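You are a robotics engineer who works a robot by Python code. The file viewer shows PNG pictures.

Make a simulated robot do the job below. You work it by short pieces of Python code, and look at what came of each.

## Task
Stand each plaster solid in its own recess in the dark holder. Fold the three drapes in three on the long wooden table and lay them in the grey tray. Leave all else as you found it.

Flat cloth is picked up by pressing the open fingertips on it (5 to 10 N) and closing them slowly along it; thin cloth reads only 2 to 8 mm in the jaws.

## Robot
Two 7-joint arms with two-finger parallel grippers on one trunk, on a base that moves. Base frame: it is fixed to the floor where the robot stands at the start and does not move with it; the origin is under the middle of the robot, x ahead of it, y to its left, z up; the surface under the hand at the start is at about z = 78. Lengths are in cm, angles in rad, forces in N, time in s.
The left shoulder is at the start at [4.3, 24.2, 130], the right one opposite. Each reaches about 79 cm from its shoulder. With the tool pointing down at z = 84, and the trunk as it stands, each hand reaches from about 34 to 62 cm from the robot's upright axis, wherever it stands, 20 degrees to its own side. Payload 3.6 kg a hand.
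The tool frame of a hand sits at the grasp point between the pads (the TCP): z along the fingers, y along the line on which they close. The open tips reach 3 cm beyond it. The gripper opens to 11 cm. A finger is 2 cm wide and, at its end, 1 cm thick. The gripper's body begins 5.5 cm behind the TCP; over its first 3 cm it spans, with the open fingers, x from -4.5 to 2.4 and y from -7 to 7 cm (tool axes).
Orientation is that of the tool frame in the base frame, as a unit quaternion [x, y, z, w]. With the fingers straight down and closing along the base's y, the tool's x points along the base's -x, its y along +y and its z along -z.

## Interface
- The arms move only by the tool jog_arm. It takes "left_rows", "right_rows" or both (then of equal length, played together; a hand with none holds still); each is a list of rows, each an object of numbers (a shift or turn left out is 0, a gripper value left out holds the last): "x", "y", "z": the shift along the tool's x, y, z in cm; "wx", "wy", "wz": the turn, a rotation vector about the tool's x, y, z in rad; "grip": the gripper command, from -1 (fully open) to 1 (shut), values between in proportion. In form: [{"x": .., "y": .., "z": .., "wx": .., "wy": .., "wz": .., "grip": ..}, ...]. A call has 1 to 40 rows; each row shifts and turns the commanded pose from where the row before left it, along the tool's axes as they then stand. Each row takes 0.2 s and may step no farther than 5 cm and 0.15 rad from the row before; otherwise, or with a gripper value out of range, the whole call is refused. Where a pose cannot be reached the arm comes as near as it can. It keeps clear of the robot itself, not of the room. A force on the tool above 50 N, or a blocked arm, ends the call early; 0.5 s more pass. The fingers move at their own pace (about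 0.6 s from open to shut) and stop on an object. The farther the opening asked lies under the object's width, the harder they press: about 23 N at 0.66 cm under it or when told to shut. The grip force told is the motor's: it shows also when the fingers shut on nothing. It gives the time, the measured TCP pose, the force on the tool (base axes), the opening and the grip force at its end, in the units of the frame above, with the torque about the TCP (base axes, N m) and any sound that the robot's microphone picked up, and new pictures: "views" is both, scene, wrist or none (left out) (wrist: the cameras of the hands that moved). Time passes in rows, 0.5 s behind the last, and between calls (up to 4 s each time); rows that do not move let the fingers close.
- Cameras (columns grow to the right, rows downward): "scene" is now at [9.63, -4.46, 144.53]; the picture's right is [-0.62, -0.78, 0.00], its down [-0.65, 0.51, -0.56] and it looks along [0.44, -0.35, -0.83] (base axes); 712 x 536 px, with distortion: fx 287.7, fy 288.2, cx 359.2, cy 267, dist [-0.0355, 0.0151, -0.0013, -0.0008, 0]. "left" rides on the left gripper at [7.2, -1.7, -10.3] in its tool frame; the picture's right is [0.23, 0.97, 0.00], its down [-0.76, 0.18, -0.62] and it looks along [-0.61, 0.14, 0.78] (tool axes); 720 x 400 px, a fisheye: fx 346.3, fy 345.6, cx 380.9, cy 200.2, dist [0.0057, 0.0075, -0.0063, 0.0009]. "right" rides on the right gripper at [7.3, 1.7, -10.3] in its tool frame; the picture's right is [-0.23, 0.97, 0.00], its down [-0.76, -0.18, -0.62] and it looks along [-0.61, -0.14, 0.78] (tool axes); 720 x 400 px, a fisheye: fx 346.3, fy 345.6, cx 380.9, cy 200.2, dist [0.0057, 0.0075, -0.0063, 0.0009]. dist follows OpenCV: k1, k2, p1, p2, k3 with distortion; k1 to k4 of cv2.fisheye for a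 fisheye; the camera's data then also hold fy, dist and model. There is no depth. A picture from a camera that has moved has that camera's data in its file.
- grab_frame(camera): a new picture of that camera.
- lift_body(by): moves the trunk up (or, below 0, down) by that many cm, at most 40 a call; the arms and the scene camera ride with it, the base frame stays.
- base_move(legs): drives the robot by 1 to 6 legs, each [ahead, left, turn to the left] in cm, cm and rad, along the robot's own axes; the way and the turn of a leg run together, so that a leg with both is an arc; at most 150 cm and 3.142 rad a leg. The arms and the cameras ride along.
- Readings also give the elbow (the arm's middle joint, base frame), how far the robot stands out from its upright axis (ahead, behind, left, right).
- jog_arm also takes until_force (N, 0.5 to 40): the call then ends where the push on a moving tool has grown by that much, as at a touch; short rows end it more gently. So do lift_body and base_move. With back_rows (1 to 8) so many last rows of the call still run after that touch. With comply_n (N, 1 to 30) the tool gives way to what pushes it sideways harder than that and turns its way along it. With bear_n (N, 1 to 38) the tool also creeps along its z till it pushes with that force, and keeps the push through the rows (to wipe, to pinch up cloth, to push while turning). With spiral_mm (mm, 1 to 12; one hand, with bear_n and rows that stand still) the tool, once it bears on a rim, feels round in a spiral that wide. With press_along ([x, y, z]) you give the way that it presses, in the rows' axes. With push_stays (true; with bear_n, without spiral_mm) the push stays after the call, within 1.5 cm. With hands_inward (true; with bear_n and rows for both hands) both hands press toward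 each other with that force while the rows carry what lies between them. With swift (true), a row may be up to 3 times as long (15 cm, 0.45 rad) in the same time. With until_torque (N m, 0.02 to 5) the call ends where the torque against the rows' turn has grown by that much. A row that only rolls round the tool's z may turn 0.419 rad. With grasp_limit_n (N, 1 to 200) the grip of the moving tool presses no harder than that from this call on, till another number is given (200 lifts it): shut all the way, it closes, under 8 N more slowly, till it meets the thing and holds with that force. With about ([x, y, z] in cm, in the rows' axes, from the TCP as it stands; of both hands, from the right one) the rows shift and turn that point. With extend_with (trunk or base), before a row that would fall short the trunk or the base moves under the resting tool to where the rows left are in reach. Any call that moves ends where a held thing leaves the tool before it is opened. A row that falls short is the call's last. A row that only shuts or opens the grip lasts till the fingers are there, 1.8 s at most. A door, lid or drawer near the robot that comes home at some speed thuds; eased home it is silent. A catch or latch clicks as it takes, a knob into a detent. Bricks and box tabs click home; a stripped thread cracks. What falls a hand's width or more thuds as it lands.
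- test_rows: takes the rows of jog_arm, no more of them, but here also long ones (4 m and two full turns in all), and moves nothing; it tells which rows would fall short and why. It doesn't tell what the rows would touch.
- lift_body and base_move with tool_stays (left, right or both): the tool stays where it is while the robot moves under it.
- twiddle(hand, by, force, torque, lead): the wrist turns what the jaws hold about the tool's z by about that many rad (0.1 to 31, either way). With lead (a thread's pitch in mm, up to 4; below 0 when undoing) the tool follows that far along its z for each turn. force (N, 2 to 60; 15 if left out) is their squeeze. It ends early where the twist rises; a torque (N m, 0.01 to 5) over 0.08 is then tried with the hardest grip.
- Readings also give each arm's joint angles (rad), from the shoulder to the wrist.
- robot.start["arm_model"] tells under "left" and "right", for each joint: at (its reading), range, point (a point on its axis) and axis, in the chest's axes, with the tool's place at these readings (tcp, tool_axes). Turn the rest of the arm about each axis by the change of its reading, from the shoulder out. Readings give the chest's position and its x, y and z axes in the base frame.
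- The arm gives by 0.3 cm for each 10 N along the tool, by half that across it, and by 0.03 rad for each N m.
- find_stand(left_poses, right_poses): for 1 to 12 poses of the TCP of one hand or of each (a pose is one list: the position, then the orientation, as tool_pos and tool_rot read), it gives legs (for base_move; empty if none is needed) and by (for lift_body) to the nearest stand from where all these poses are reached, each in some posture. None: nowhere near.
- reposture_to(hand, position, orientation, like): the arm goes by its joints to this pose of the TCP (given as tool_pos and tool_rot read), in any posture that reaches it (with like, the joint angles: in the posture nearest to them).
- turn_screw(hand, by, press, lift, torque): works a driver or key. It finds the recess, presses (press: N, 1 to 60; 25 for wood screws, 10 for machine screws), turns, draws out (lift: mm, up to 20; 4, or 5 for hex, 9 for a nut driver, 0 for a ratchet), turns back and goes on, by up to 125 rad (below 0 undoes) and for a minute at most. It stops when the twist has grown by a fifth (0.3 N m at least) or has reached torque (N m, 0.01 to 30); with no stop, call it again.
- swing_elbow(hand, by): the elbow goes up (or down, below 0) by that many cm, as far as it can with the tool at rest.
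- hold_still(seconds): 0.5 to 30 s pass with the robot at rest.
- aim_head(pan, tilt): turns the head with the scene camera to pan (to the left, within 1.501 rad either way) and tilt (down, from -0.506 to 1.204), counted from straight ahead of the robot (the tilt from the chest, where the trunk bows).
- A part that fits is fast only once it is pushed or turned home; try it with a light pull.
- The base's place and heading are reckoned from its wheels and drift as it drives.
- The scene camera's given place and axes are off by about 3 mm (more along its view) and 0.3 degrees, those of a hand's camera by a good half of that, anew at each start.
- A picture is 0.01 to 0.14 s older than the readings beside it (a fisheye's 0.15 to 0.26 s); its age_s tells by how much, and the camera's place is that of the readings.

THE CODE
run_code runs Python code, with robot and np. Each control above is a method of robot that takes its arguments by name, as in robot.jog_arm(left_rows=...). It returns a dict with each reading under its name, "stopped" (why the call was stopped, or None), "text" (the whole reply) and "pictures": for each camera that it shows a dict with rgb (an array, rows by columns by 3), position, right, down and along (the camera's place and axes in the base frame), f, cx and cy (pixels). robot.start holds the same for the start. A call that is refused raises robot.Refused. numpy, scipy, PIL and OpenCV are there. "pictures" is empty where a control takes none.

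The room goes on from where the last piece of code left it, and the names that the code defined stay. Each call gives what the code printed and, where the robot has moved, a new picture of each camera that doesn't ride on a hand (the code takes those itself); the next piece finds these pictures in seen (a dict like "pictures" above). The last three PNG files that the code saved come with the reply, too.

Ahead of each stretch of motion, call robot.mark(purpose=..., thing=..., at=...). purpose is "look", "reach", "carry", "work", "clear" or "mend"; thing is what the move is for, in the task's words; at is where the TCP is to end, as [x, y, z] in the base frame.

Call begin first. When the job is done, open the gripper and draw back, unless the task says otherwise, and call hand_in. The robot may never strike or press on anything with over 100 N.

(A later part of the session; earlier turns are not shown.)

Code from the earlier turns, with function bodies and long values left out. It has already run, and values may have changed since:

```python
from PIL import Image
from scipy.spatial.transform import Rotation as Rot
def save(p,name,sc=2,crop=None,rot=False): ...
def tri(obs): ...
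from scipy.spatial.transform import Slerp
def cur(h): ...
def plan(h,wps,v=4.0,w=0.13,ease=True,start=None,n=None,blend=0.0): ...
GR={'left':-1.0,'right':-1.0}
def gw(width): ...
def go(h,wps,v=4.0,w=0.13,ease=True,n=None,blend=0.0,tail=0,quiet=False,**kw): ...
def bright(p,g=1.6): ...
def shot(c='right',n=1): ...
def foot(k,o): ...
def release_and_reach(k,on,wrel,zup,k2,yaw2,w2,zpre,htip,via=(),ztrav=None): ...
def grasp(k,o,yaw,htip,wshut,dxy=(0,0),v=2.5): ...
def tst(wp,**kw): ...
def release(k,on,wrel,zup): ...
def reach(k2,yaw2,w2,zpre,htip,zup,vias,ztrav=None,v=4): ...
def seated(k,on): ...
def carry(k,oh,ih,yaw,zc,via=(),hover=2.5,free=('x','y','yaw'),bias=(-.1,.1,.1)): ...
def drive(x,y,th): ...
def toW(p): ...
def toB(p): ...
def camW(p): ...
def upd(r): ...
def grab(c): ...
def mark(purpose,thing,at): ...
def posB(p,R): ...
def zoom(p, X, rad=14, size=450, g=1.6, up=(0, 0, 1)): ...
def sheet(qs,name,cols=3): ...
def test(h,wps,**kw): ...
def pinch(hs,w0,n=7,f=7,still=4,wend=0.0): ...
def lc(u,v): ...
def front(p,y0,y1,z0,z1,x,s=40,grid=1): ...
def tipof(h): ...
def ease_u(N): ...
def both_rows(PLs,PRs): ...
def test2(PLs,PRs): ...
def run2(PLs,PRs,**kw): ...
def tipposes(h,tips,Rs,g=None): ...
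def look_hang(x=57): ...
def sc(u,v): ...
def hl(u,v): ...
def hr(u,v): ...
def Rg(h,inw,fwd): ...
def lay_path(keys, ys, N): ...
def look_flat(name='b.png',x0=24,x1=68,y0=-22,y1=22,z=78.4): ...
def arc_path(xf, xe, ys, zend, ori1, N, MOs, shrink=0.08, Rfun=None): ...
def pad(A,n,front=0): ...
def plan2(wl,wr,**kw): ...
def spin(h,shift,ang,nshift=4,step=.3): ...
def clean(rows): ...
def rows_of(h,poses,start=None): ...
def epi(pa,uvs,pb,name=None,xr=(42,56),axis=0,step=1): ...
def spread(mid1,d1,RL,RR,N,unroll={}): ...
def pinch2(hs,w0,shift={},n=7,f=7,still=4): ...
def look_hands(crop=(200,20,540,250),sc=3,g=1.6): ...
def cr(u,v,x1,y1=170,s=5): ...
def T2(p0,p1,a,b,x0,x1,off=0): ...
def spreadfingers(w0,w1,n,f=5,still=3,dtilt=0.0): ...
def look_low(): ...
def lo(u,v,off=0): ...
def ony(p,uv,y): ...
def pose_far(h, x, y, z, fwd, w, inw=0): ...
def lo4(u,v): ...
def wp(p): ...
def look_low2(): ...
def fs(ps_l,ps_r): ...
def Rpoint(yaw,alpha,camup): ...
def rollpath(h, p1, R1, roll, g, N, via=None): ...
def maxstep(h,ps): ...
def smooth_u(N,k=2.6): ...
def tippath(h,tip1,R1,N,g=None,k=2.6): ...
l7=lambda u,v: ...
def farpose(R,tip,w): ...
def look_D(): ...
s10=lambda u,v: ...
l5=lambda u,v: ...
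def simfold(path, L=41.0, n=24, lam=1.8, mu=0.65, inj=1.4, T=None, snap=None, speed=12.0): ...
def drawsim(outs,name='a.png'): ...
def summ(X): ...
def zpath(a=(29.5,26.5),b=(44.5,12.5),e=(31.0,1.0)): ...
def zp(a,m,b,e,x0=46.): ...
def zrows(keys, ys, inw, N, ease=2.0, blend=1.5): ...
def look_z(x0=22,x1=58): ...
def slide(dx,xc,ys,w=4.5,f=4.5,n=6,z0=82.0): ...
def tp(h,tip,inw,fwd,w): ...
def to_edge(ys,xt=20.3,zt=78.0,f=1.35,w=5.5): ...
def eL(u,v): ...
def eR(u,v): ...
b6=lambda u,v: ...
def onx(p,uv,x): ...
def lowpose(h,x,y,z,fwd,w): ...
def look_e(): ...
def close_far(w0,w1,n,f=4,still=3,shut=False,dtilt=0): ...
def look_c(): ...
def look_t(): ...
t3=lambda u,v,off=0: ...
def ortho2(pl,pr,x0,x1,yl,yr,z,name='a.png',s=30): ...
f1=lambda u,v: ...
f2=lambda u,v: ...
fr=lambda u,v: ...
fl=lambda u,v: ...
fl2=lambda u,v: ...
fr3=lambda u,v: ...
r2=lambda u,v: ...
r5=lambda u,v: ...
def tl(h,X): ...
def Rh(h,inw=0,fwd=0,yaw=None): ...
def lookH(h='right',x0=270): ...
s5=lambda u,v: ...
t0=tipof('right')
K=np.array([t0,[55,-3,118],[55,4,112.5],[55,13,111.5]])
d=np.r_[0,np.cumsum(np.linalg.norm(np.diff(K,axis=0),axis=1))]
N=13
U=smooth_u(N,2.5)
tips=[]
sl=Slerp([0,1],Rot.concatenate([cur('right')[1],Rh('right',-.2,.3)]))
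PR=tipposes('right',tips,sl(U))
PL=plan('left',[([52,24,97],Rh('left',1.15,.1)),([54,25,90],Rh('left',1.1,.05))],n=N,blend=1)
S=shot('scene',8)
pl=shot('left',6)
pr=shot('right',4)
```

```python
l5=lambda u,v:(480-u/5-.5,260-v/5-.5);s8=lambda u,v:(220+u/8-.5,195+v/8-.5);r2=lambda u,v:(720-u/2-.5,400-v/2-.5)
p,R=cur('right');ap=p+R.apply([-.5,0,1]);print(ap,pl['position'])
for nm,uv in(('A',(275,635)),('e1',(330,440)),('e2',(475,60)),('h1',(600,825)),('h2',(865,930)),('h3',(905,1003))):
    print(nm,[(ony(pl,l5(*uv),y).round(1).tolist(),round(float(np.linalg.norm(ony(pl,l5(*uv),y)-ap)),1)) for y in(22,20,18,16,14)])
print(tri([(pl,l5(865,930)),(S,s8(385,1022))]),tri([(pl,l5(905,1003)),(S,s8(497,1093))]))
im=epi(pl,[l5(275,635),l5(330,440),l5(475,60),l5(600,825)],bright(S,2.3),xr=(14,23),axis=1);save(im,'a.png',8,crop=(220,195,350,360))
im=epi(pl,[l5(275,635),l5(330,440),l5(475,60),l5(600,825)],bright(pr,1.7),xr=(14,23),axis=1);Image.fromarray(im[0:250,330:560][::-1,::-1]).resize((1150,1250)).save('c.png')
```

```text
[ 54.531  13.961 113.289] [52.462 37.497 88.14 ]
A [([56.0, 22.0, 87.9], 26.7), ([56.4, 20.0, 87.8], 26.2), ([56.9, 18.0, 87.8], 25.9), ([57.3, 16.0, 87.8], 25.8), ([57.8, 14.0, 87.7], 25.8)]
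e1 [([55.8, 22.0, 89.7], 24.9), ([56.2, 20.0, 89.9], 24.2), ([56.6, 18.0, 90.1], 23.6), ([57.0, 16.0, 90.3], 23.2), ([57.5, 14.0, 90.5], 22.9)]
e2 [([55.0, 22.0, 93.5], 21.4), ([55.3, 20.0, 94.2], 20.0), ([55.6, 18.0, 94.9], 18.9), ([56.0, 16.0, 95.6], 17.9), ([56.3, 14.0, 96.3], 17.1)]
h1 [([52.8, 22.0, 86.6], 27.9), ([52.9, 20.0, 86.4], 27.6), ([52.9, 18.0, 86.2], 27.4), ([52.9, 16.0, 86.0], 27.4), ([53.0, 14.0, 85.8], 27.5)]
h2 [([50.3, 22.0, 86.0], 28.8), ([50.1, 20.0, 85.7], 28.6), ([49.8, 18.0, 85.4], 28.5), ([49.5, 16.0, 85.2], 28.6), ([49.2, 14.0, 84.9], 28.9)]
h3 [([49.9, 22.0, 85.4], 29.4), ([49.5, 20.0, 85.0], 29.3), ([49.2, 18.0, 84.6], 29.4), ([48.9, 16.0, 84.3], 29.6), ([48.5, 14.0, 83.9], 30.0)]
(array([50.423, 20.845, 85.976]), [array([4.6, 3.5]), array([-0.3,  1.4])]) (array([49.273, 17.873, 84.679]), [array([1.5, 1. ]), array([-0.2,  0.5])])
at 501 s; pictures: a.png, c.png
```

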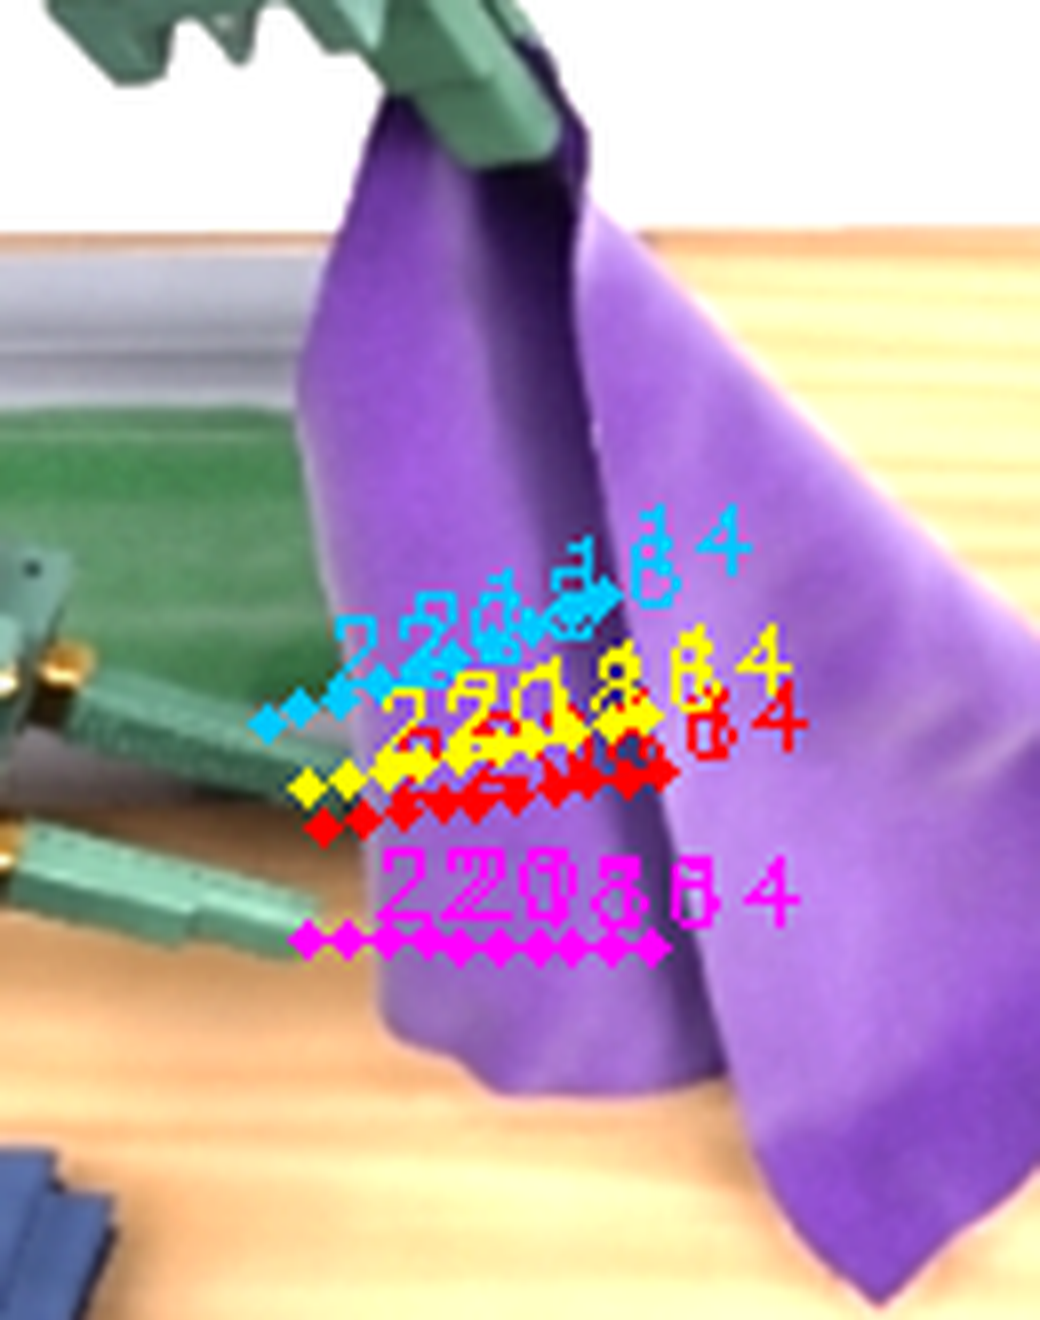

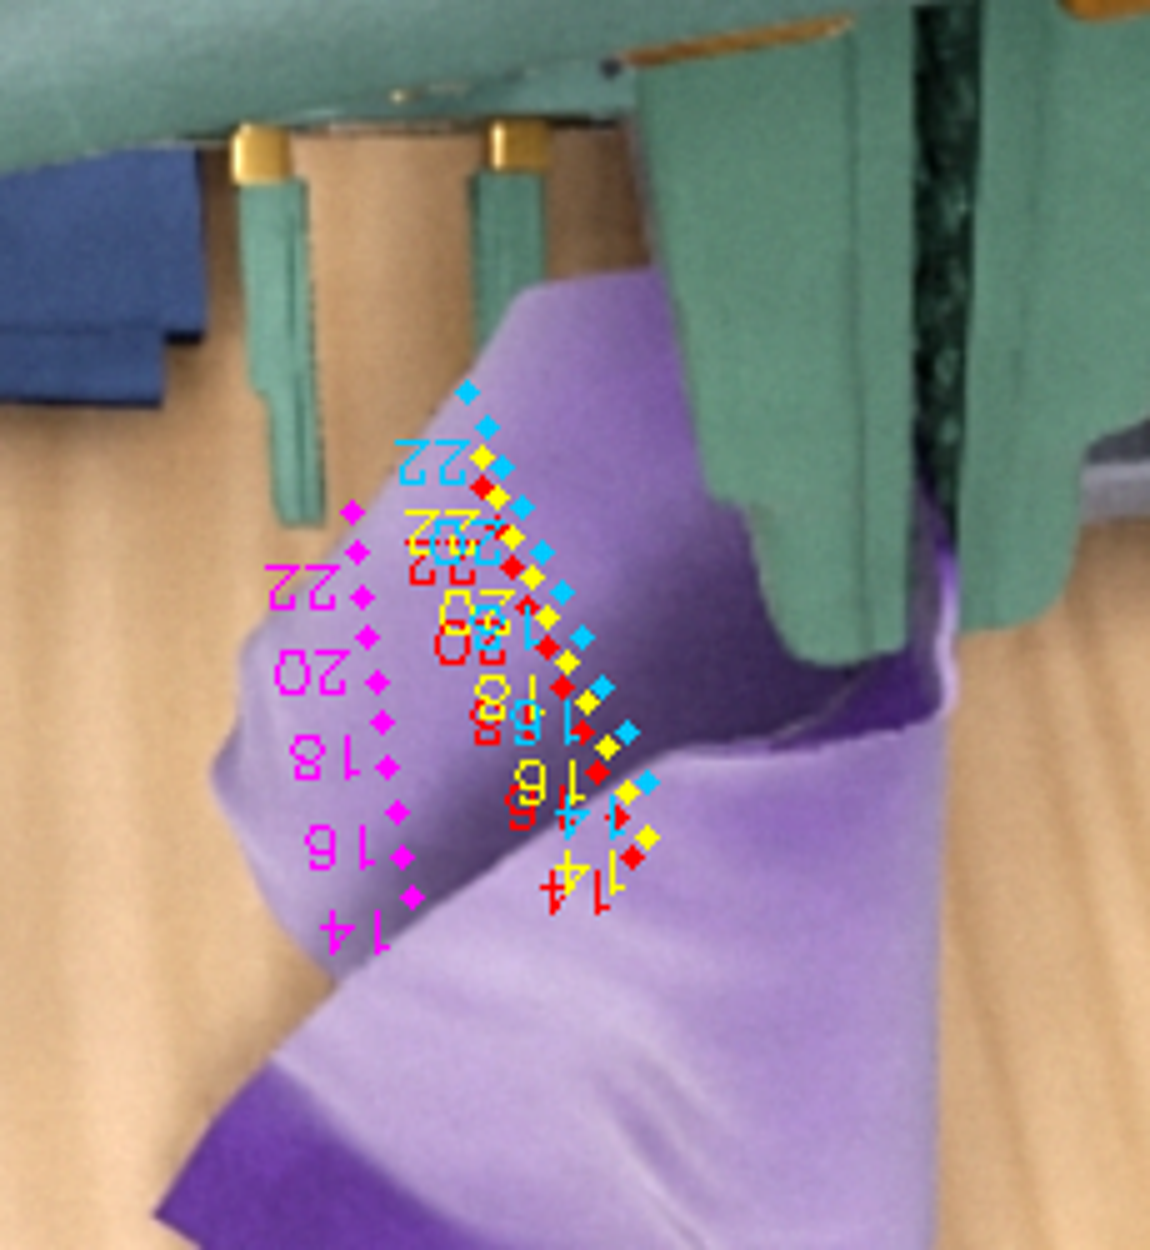

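```python
p,R=cur('right');N=7;U=smooth_u(N,2)
PR=[(p,R*Rot.from_rotvec([0,0,-1.0*u]),1.0) for u in U]
pL,RL=cur('left');PL=[(pL+np.array([0,5.5,1.5])*u,RL,GR['left']) for u in list(smooth_u(4,1.5))+[1]*3]
if test2(PL,PR):
    mark('work','purple drape',p);run2(PL,PR)
```

```text
7 rows: every row is in reach
t 502.5 stop None left pos [54.05, 30.53, 91.57] rot [0.614, 0.5902, -0.3547, 0.3859] F [0.03, -0.2, -0.4] T [-0.05, 0.01, -0.01] w 3.64 gf 0.0 q [0.686, 0.55, -0.14, 1.058, 2.374, -2.121, -0.909] elb [25.22, 41.57, 101.0] chest [6.42, 1.5, 122.25]
t 502.5 stop None right pos [54.21, 13.64, 114.37] rot [0.9401, -0.2906, 0.1707, 0.051] F [-0.07, -0.21, 0.0] T [0.02, -0.01, -0.02] w 0.21 gf 18.6 q [1.922, -0.393, -1.543, 0.784, 2.169, -2.169, -0.646] elb [35.25, -8.14, 128.5] chest [6.42, 1.5, 122.25]
  >> left joints allow a turn about the tool's z of: [2.443, -4.363]
  >> right joints allow a turn about the tool's z of: [3.665, -2.443]
at 503 s; pictures: scene
```

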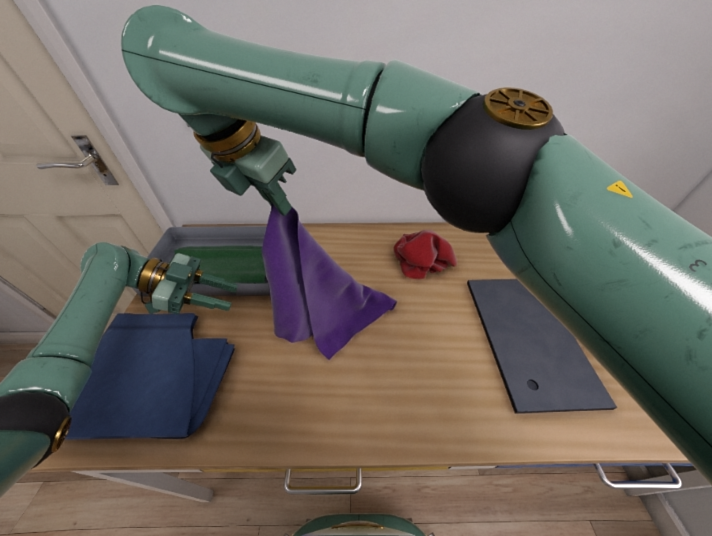

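```python
def lk():
    S=shot('scene',6);pl=shot('left',5);save(bright(S,2.3),'a.png',8,crop=(220,195,350,360))
    Image.fromarray(bright(pl,3.0)['rgb'][0:260,240:480][::-1,::-1]).resize((1200,1300),Image.LANCZOS).save('b.png');return S,pl
for i in range(10): grab('left')
S,pl=lk()
```

```text
at 504 s; pictures: a.png, b.png
```

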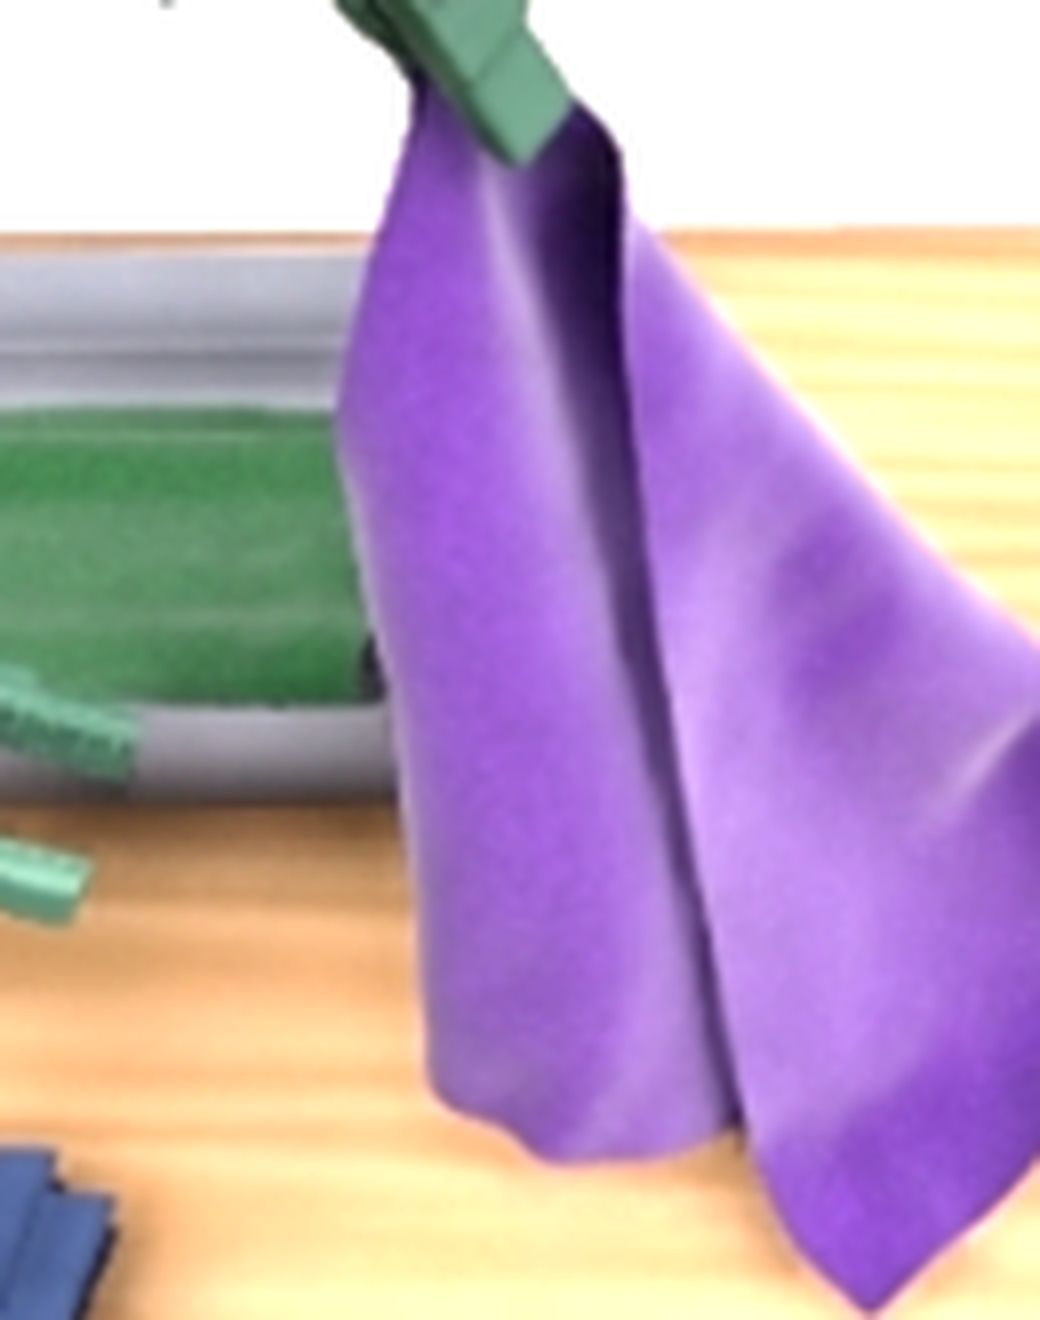

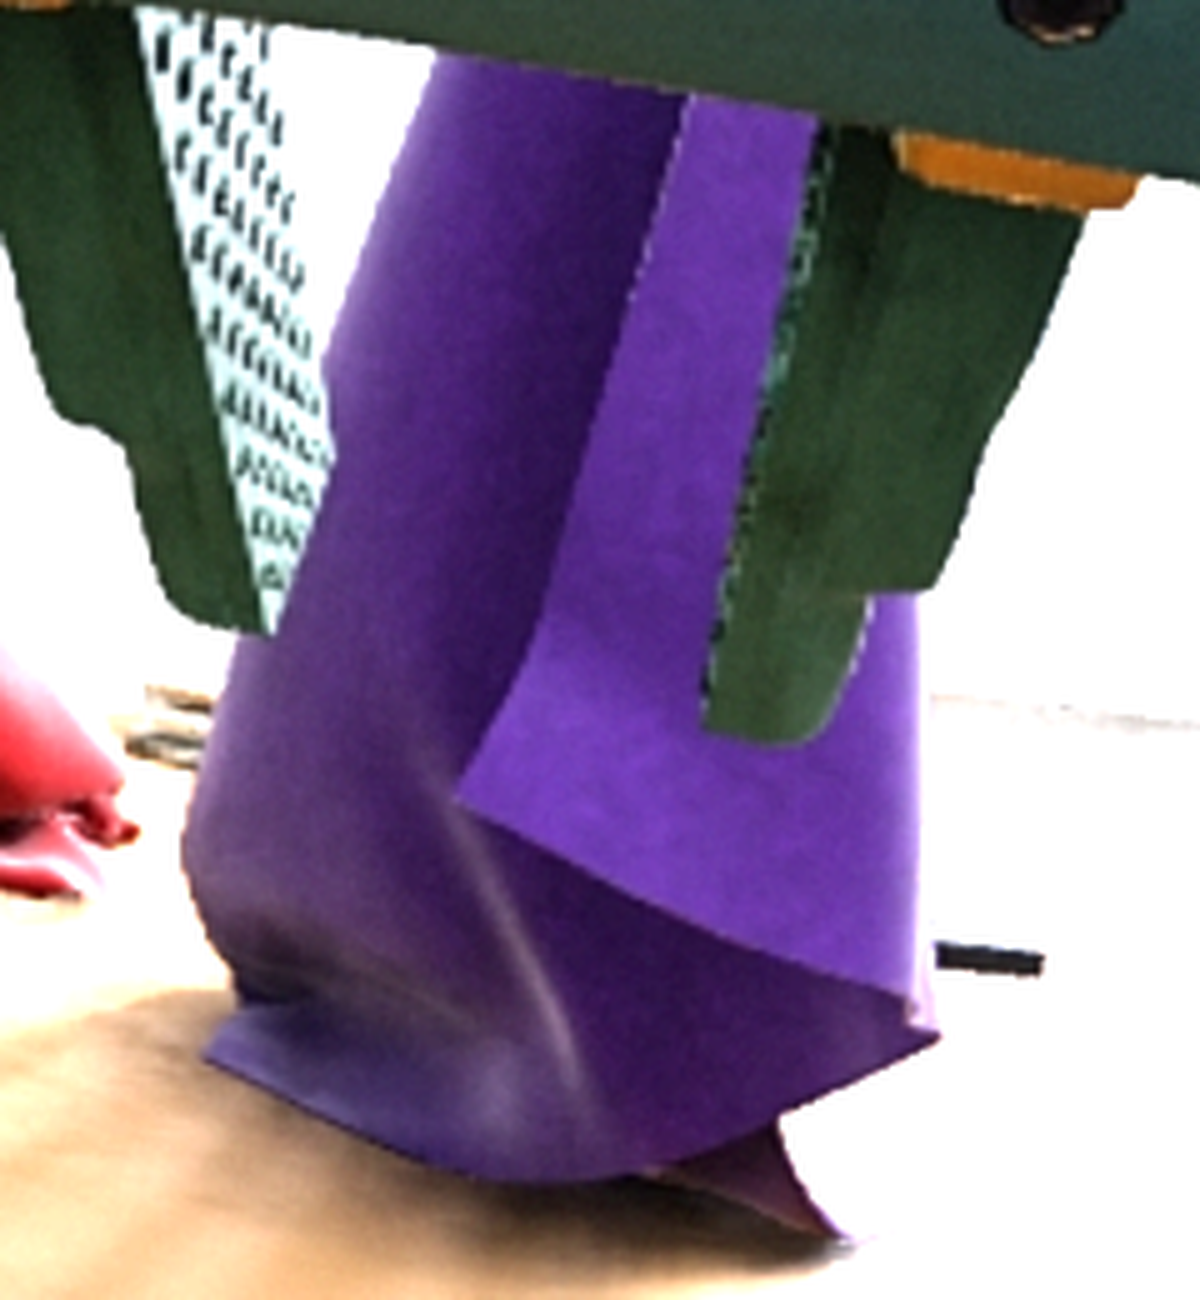

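```python
for tip in([54,19,87.5],[49,19,87.5],[44,20,87.5]):
    for yaw in(-.4,-.6,-.8):
        R=Rot.from_euler('z',yaw)*Rh('left',1.1,0);zt=R.apply([0,0,1])
        ps=plan('left',[(np.array(tip)-9*zt,R),(np.array(tip)-3*zt,R)])
        print(tip,yaw,robot.test_rows(left_rows=rows_of('left',ps))['text'][:160])
for tip in([46,13,111.5],[43,12,111.5]):
    ps=tippath('right',tip,cur('right')[1],7);print(tip,robot.test_rows(right_rows=rows_of('right',ps))['text'][:200])
print(ony(pl,l5(458,800),19),ony(pl,l5(458,800),21),tri([(pl,l5(905,1000)),(S,s8(432,1090))]))
```

```text
[54, 19, 87.5] -0.4 left hand would fall short: row 4 (row 4: the arm is stretched; short by 0.7 cm and 0.052 rad; another posture of the arm reaches the last pose; with extend_wit
[54, 19, 87.5] -0.6 left hand would fall short: row 4, 5 (row 4: the arm is stretched; short by 1.2 cm and 0.105 rad; the last pose is in reach with the trunk moved by -10.0 cm; wi
[54, 19, 87.5] -0.8 left hand would fall short: row 4, 5, 6, 7 (row 4: the arm is stretched; short by 0.9 cm and 0.087 rad; the last pose is in reach with the trunk moved by -15.0 
[49, 19, 87.5] -0.4 every row is in reach
[49, 19, 87.5] -0.6 every row is in reach
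[49, 19, 87.5] -0.8 left hand would fall short: row 6, 7 (row 6: the arm is stretched; short by 0.8 cm and 0.105 rad; another posture of the arm reaches the last pose; with extend_
[44, 20, 87.5] -0.4 every row is in reach
[44, 20, 87.5] -0.6 every row is in reach
[44, 20, 87.5] -0.8 left hand would fall short: row 6, 7 (row 6: joint 5 at its end (1 is at the shoulder); short by 0.7 cm and 0.087 rad; another posture of the arm reaches the la
[46, 13, 111.5] every row is in reach
[43, 12, 111.5] every row is in reach
[55.005 19.    87.394] [54.795 21.    87.584] (array([48.699, 19.329, 85.584]), [array([2.3, 1.6]), array([-0.3,  0.9])])
at 504 s; pictures: scene
```

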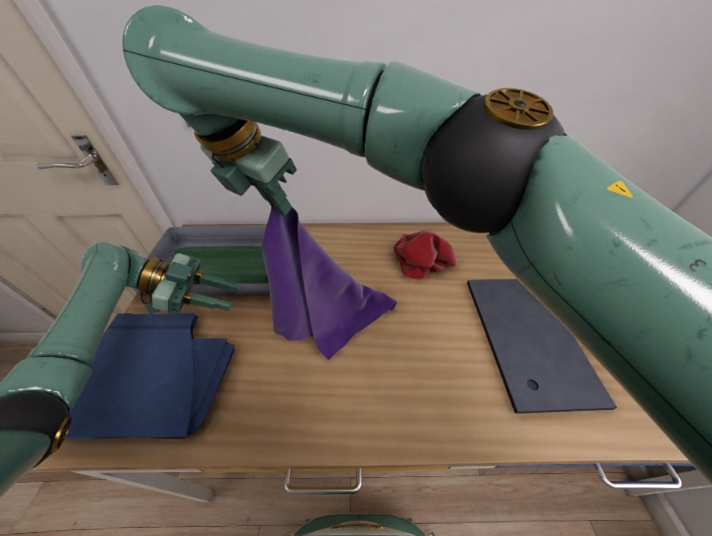

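```python
N=8;PR=tippath('right',[45,12,111.3],cur('right')[1],N)
RG=Rot.from_euler('z',-.55)*Rh('left',1.12,0);zt=RG.apply([0,0,1]);pre=np.array([44.5,19,87.5])-11*zt;print(pre)
PL=plan('left',[(pre,RG,gw(4))],n=N)
if test2(PL,PR):
    mark('reach','purple drape',pre);run2(PL,PR)
    for i in range(12): grab('left')
    S=shot('scene',6);pl=shot('left',5);save(bright(S,2.3),'a.png',7,crop=(190,230,350,420))
    Image.fromarray(bright(pl,3.0)['rgb'][0:260,240:480][::-1,::-1]).resize((1200,1300),Image.LANCZOS).save('b.png')
```

```text
[49.675 27.441 92.293]
8 rows: every row is in reach
t 505.9 stop None left pos [49.95, 27.73, 91.98] rot [0.7274, 0.4352, -0.4565, 0.2703] F [0.05, -0.4, -0.2] T [-0.01, 0.04, -0.03] w 3.93 gf 0.2 q [0.902, 0.553, -0.543, 0.873, 2.864, -2.609, -0.796] elb [29.46, 40.73, 104.49] chest [6.38, 1.5, 122.31]
t 505.9 stop None right pos [44.06, 12.63, 114.08] rot [0.9397, -0.2915, 0.1716, 0.0509] F [0.14, -0.28, -0.2] T [0.03, 0.0, -0.03] w 0.21 gf 18.3 q [2.051, -0.239, -1.621, 1.365, 2.377, -2.124, -0.239] elb [36.04, -12.58, 132.52] chest [6.38, 1.5, 122.31]
  >> left joints allow a turn about the tool's z of: [2.269, -3.84]
  >> right joints allow a turn about the tool's z of: [3.665, -3.142]
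at 506 s; pictures: scene, a.png, b.png
```

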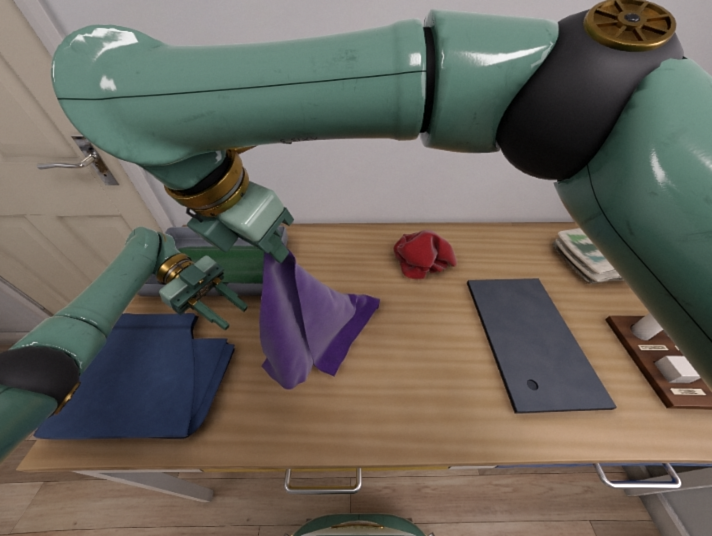

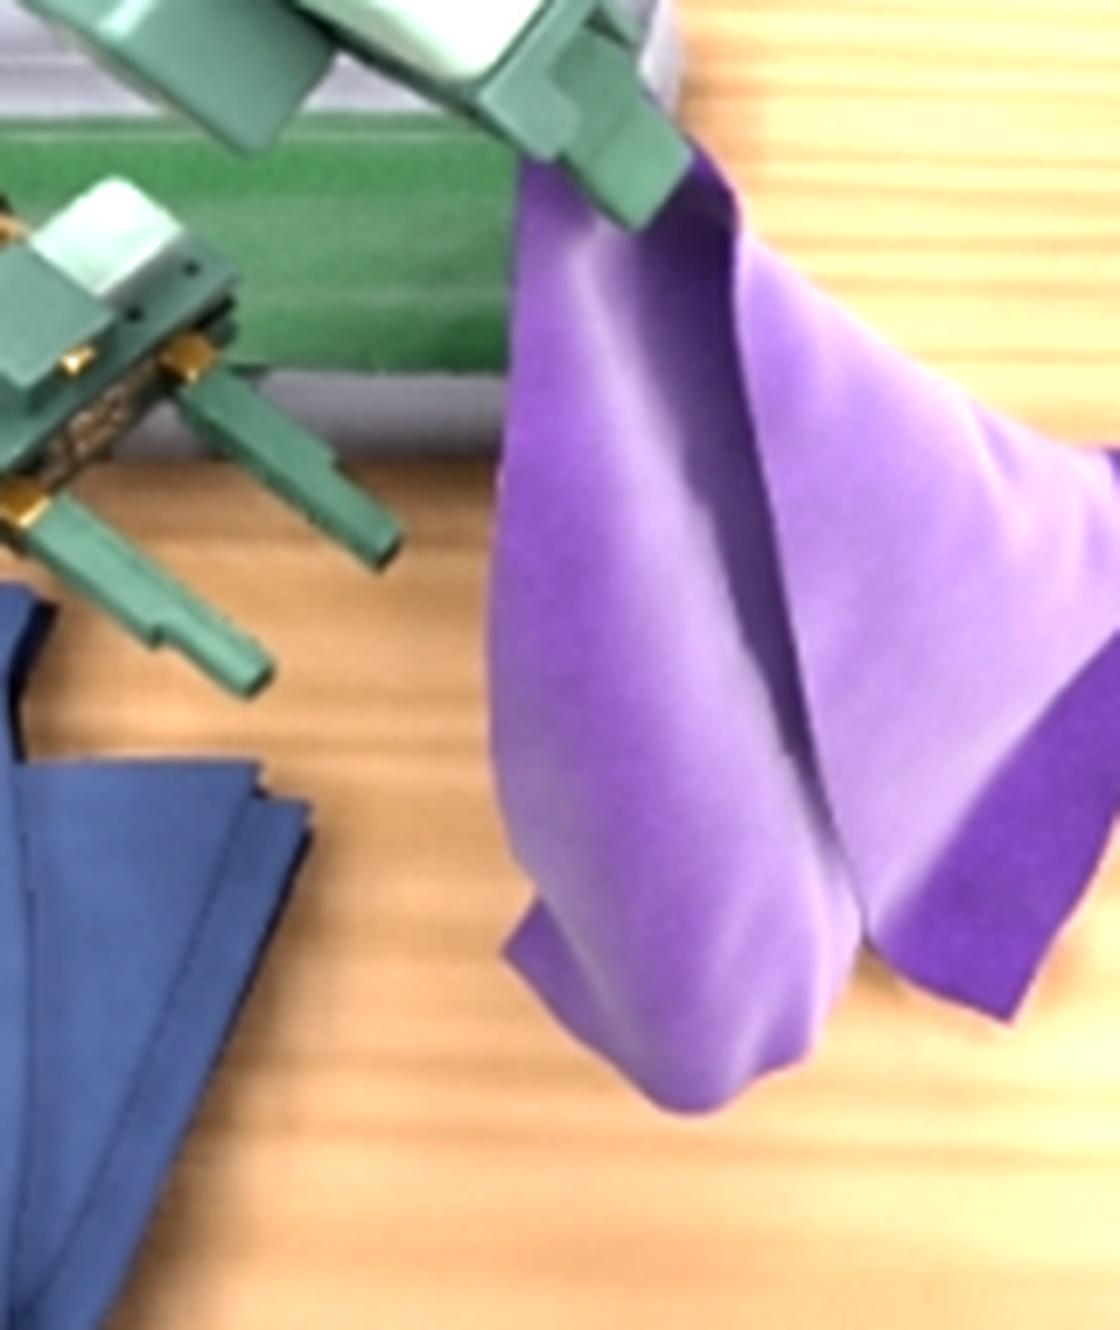

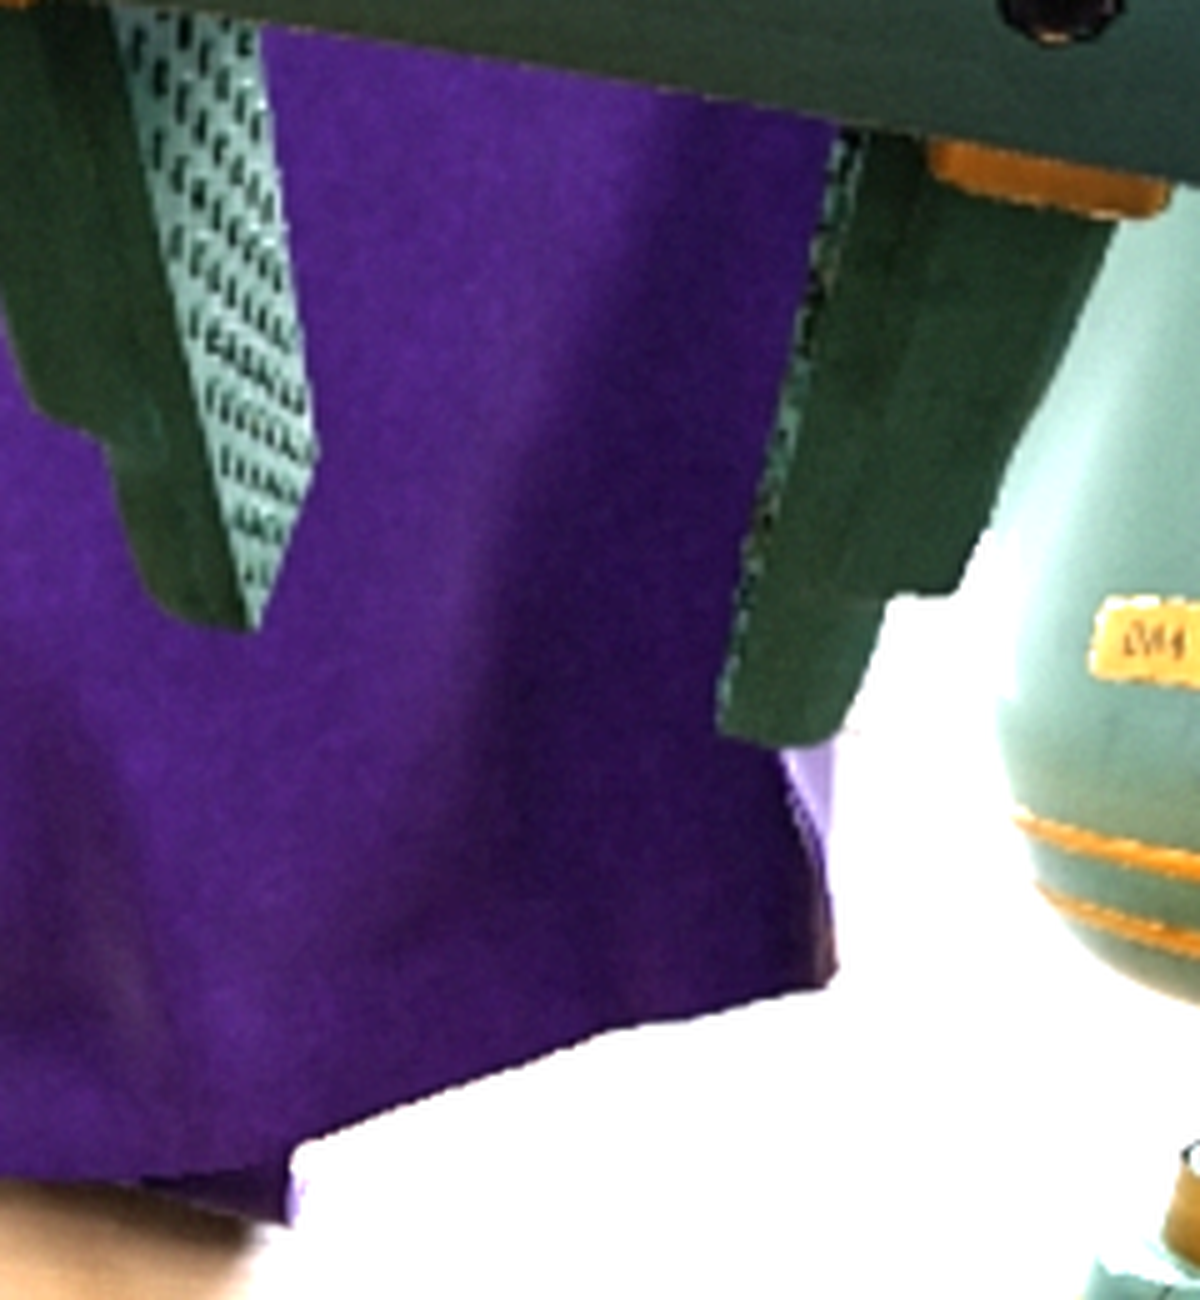

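```python
S=shot('scene',8);pl=shot('left',8);save(bright(S,2.3),'a.png',7,crop=(190,230,350,420))
s7=lambda u,v:(190+u/7-.5,230+v/7-.5)
im=epi(S,[s7(503,950),s7(535,888),s7(490,700),s7(690,1113)],bright(pl,3.0),xr=(36,46))
Image.fromarray(im[0:260,240:480][::-1,::-1]).resize((1200,1300),Image.LANCZOS).save('b.png')
Image.fromarray(bright(pl,3.5)['rgb'][50:170,270:370][::-1,::-1]).resize((1000,1200),Image.LANCZOS).save('c.png')
p,R=cur('right');ap=p+R.apply([-.5,0,1])
print([(onx(S,s7(503,950),x).round(1).tolist(),round(float(np.linalg.norm(onx(S,s7(503,950),x)-ap)),1)) for x in(40,41,42,43,44)])
```

```text
[([40.0, 19.1, 88.4], 25.7), ([41.0, 19.9, 86.3], 27.8), ([42.0, 20.6, 84.2], 29.9), ([43.0, 21.4, 82.0], 32.1), ([44.0, 22.2, 79.9], 34.4)]
at 506 s; pictures: a.png, b.png, c.png
```

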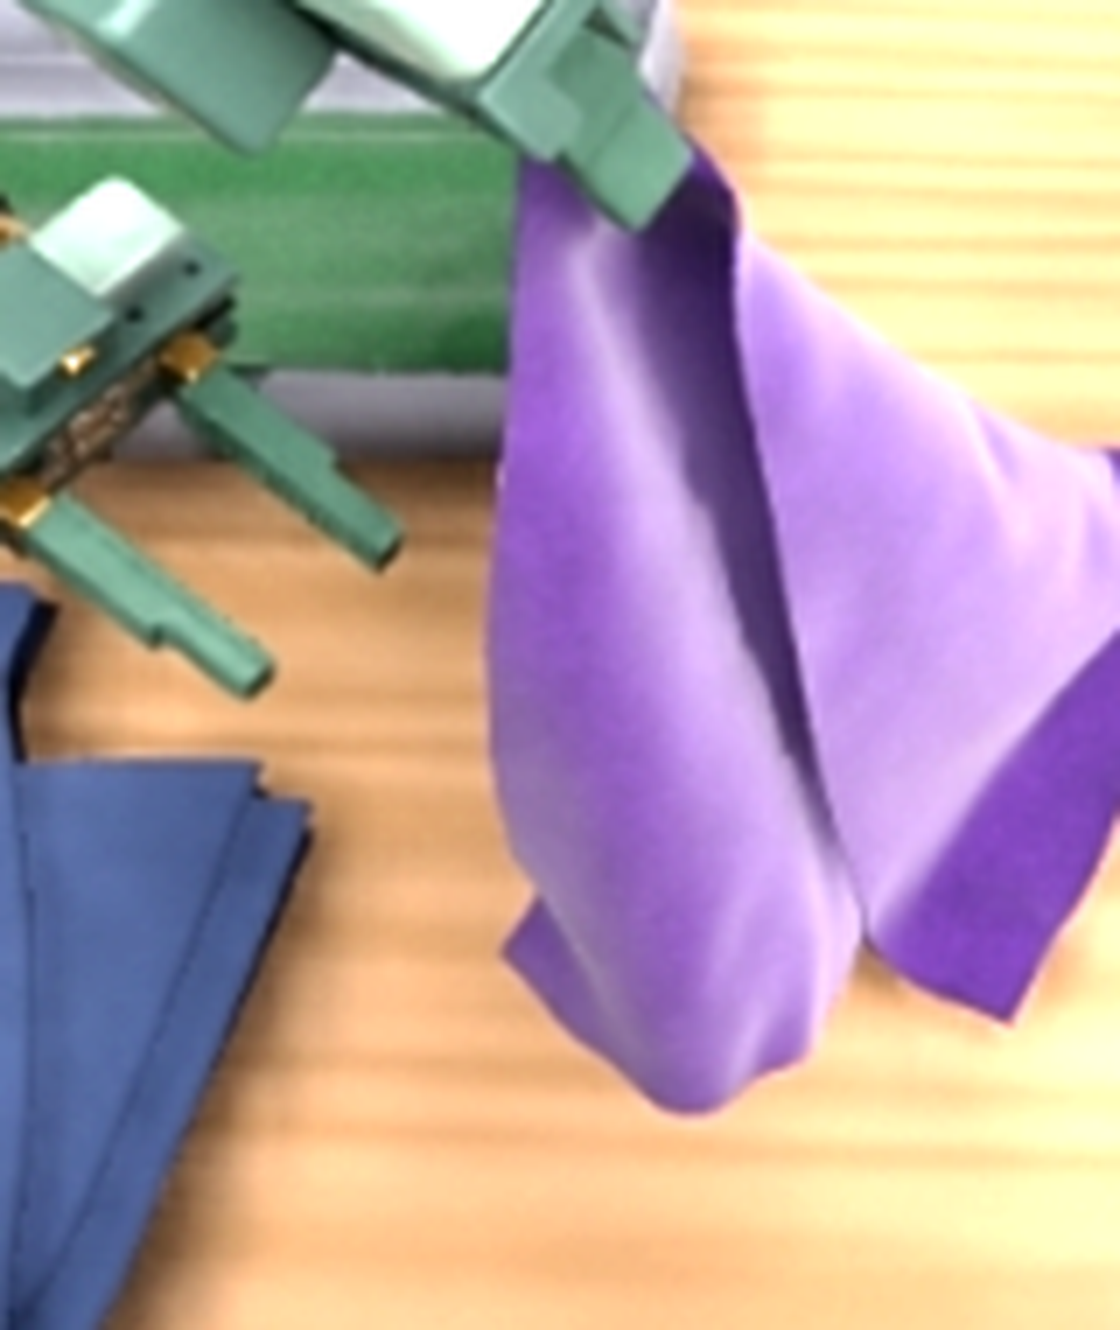

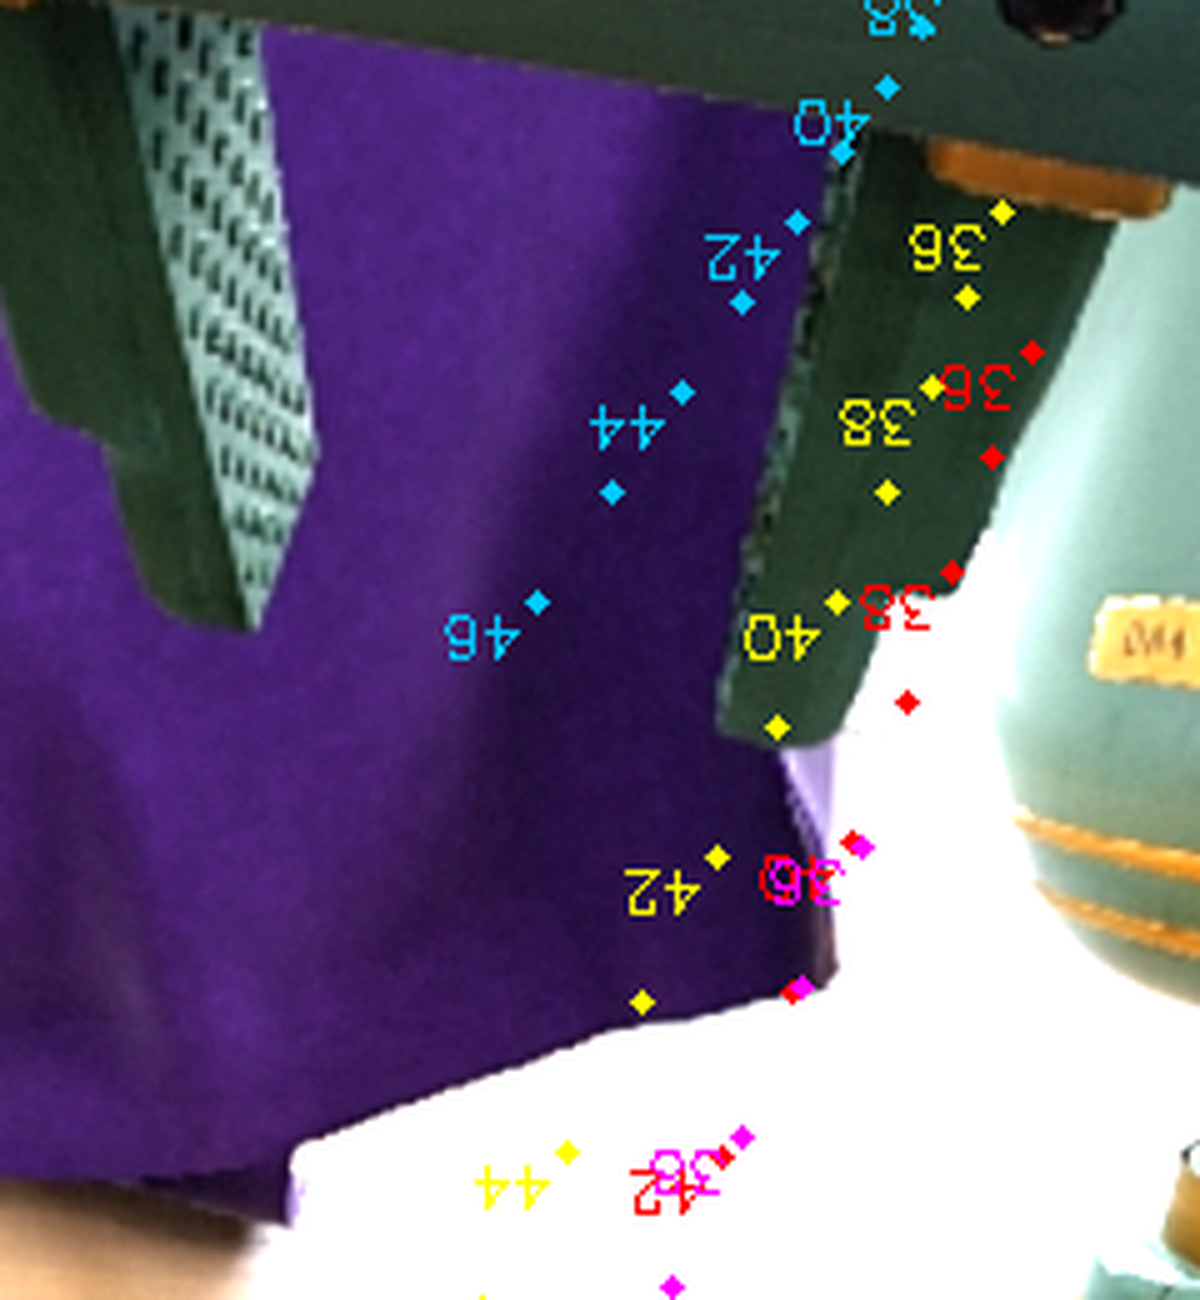

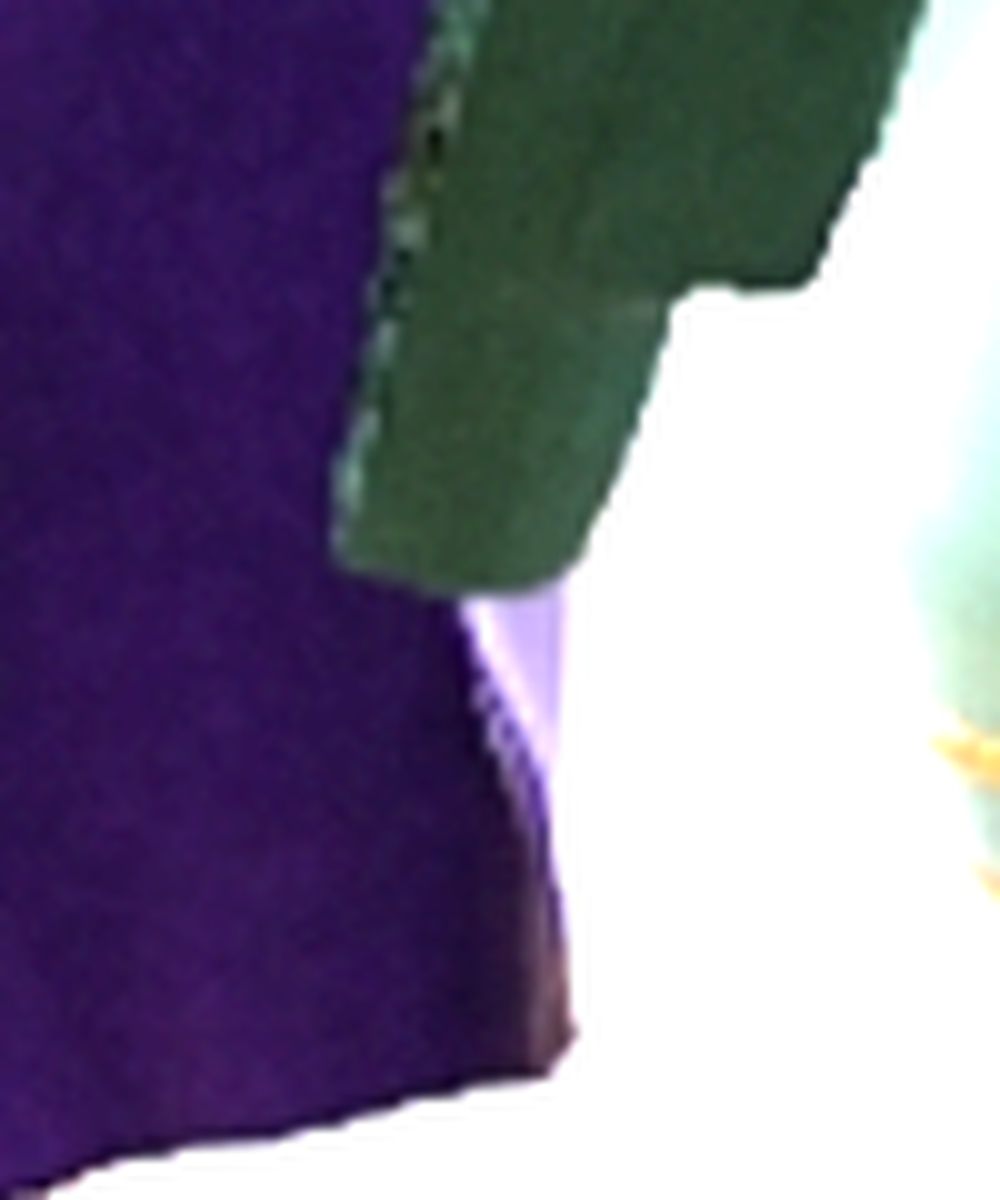

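```python
RG=Rot.from_euler('z',-.4)*Rh('left',1.17,0);zt=RG.apply([0,0,1]);tipT=np.array([39.15,16.8,87.6])
wps=[(tipT-9*zt,RG,gw(4)),(tipT-3*zt,RG)]
t=test('left',wps,v=2.2,blend=.8)
if 'every row' in t:
    mark('reach','purple drape',wps[-1][0]);go('left',wps,v=2.2,blend=.8)
    S=shot('scene',8);pl=shot('left',6);save(bright(S,2.3),'a.png',12,crop=(225,320,315,400))
    Image.fromarray(bright(pl,3.0)['rgb'][0:260,240:480][::-1,::-1]).resize((1200,1300),Image.LANCZOS).save('b.png')
```

```text
9 rows: every row is in reach
t 508.5 stop None left pos [40.3, 19.31, 88.75] rot [0.6985, 0.4603, -0.4562, 0.3033] F [0.33, -0.97, -0.5] T [-0.01, 0.06, -0.09] w 3.93 gf 0.0 q [0.403, 0.55, -0.33, 1.529, 2.512, -2.145, -0.826] elb [18.64, 41.14, 96.78] chest [6.41, 1.5, 122.21]
  >> left joints allow a turn about the tool's z of: [2.618, -4.363]
at 509 s; pictures: scene, a.png, b.png
```

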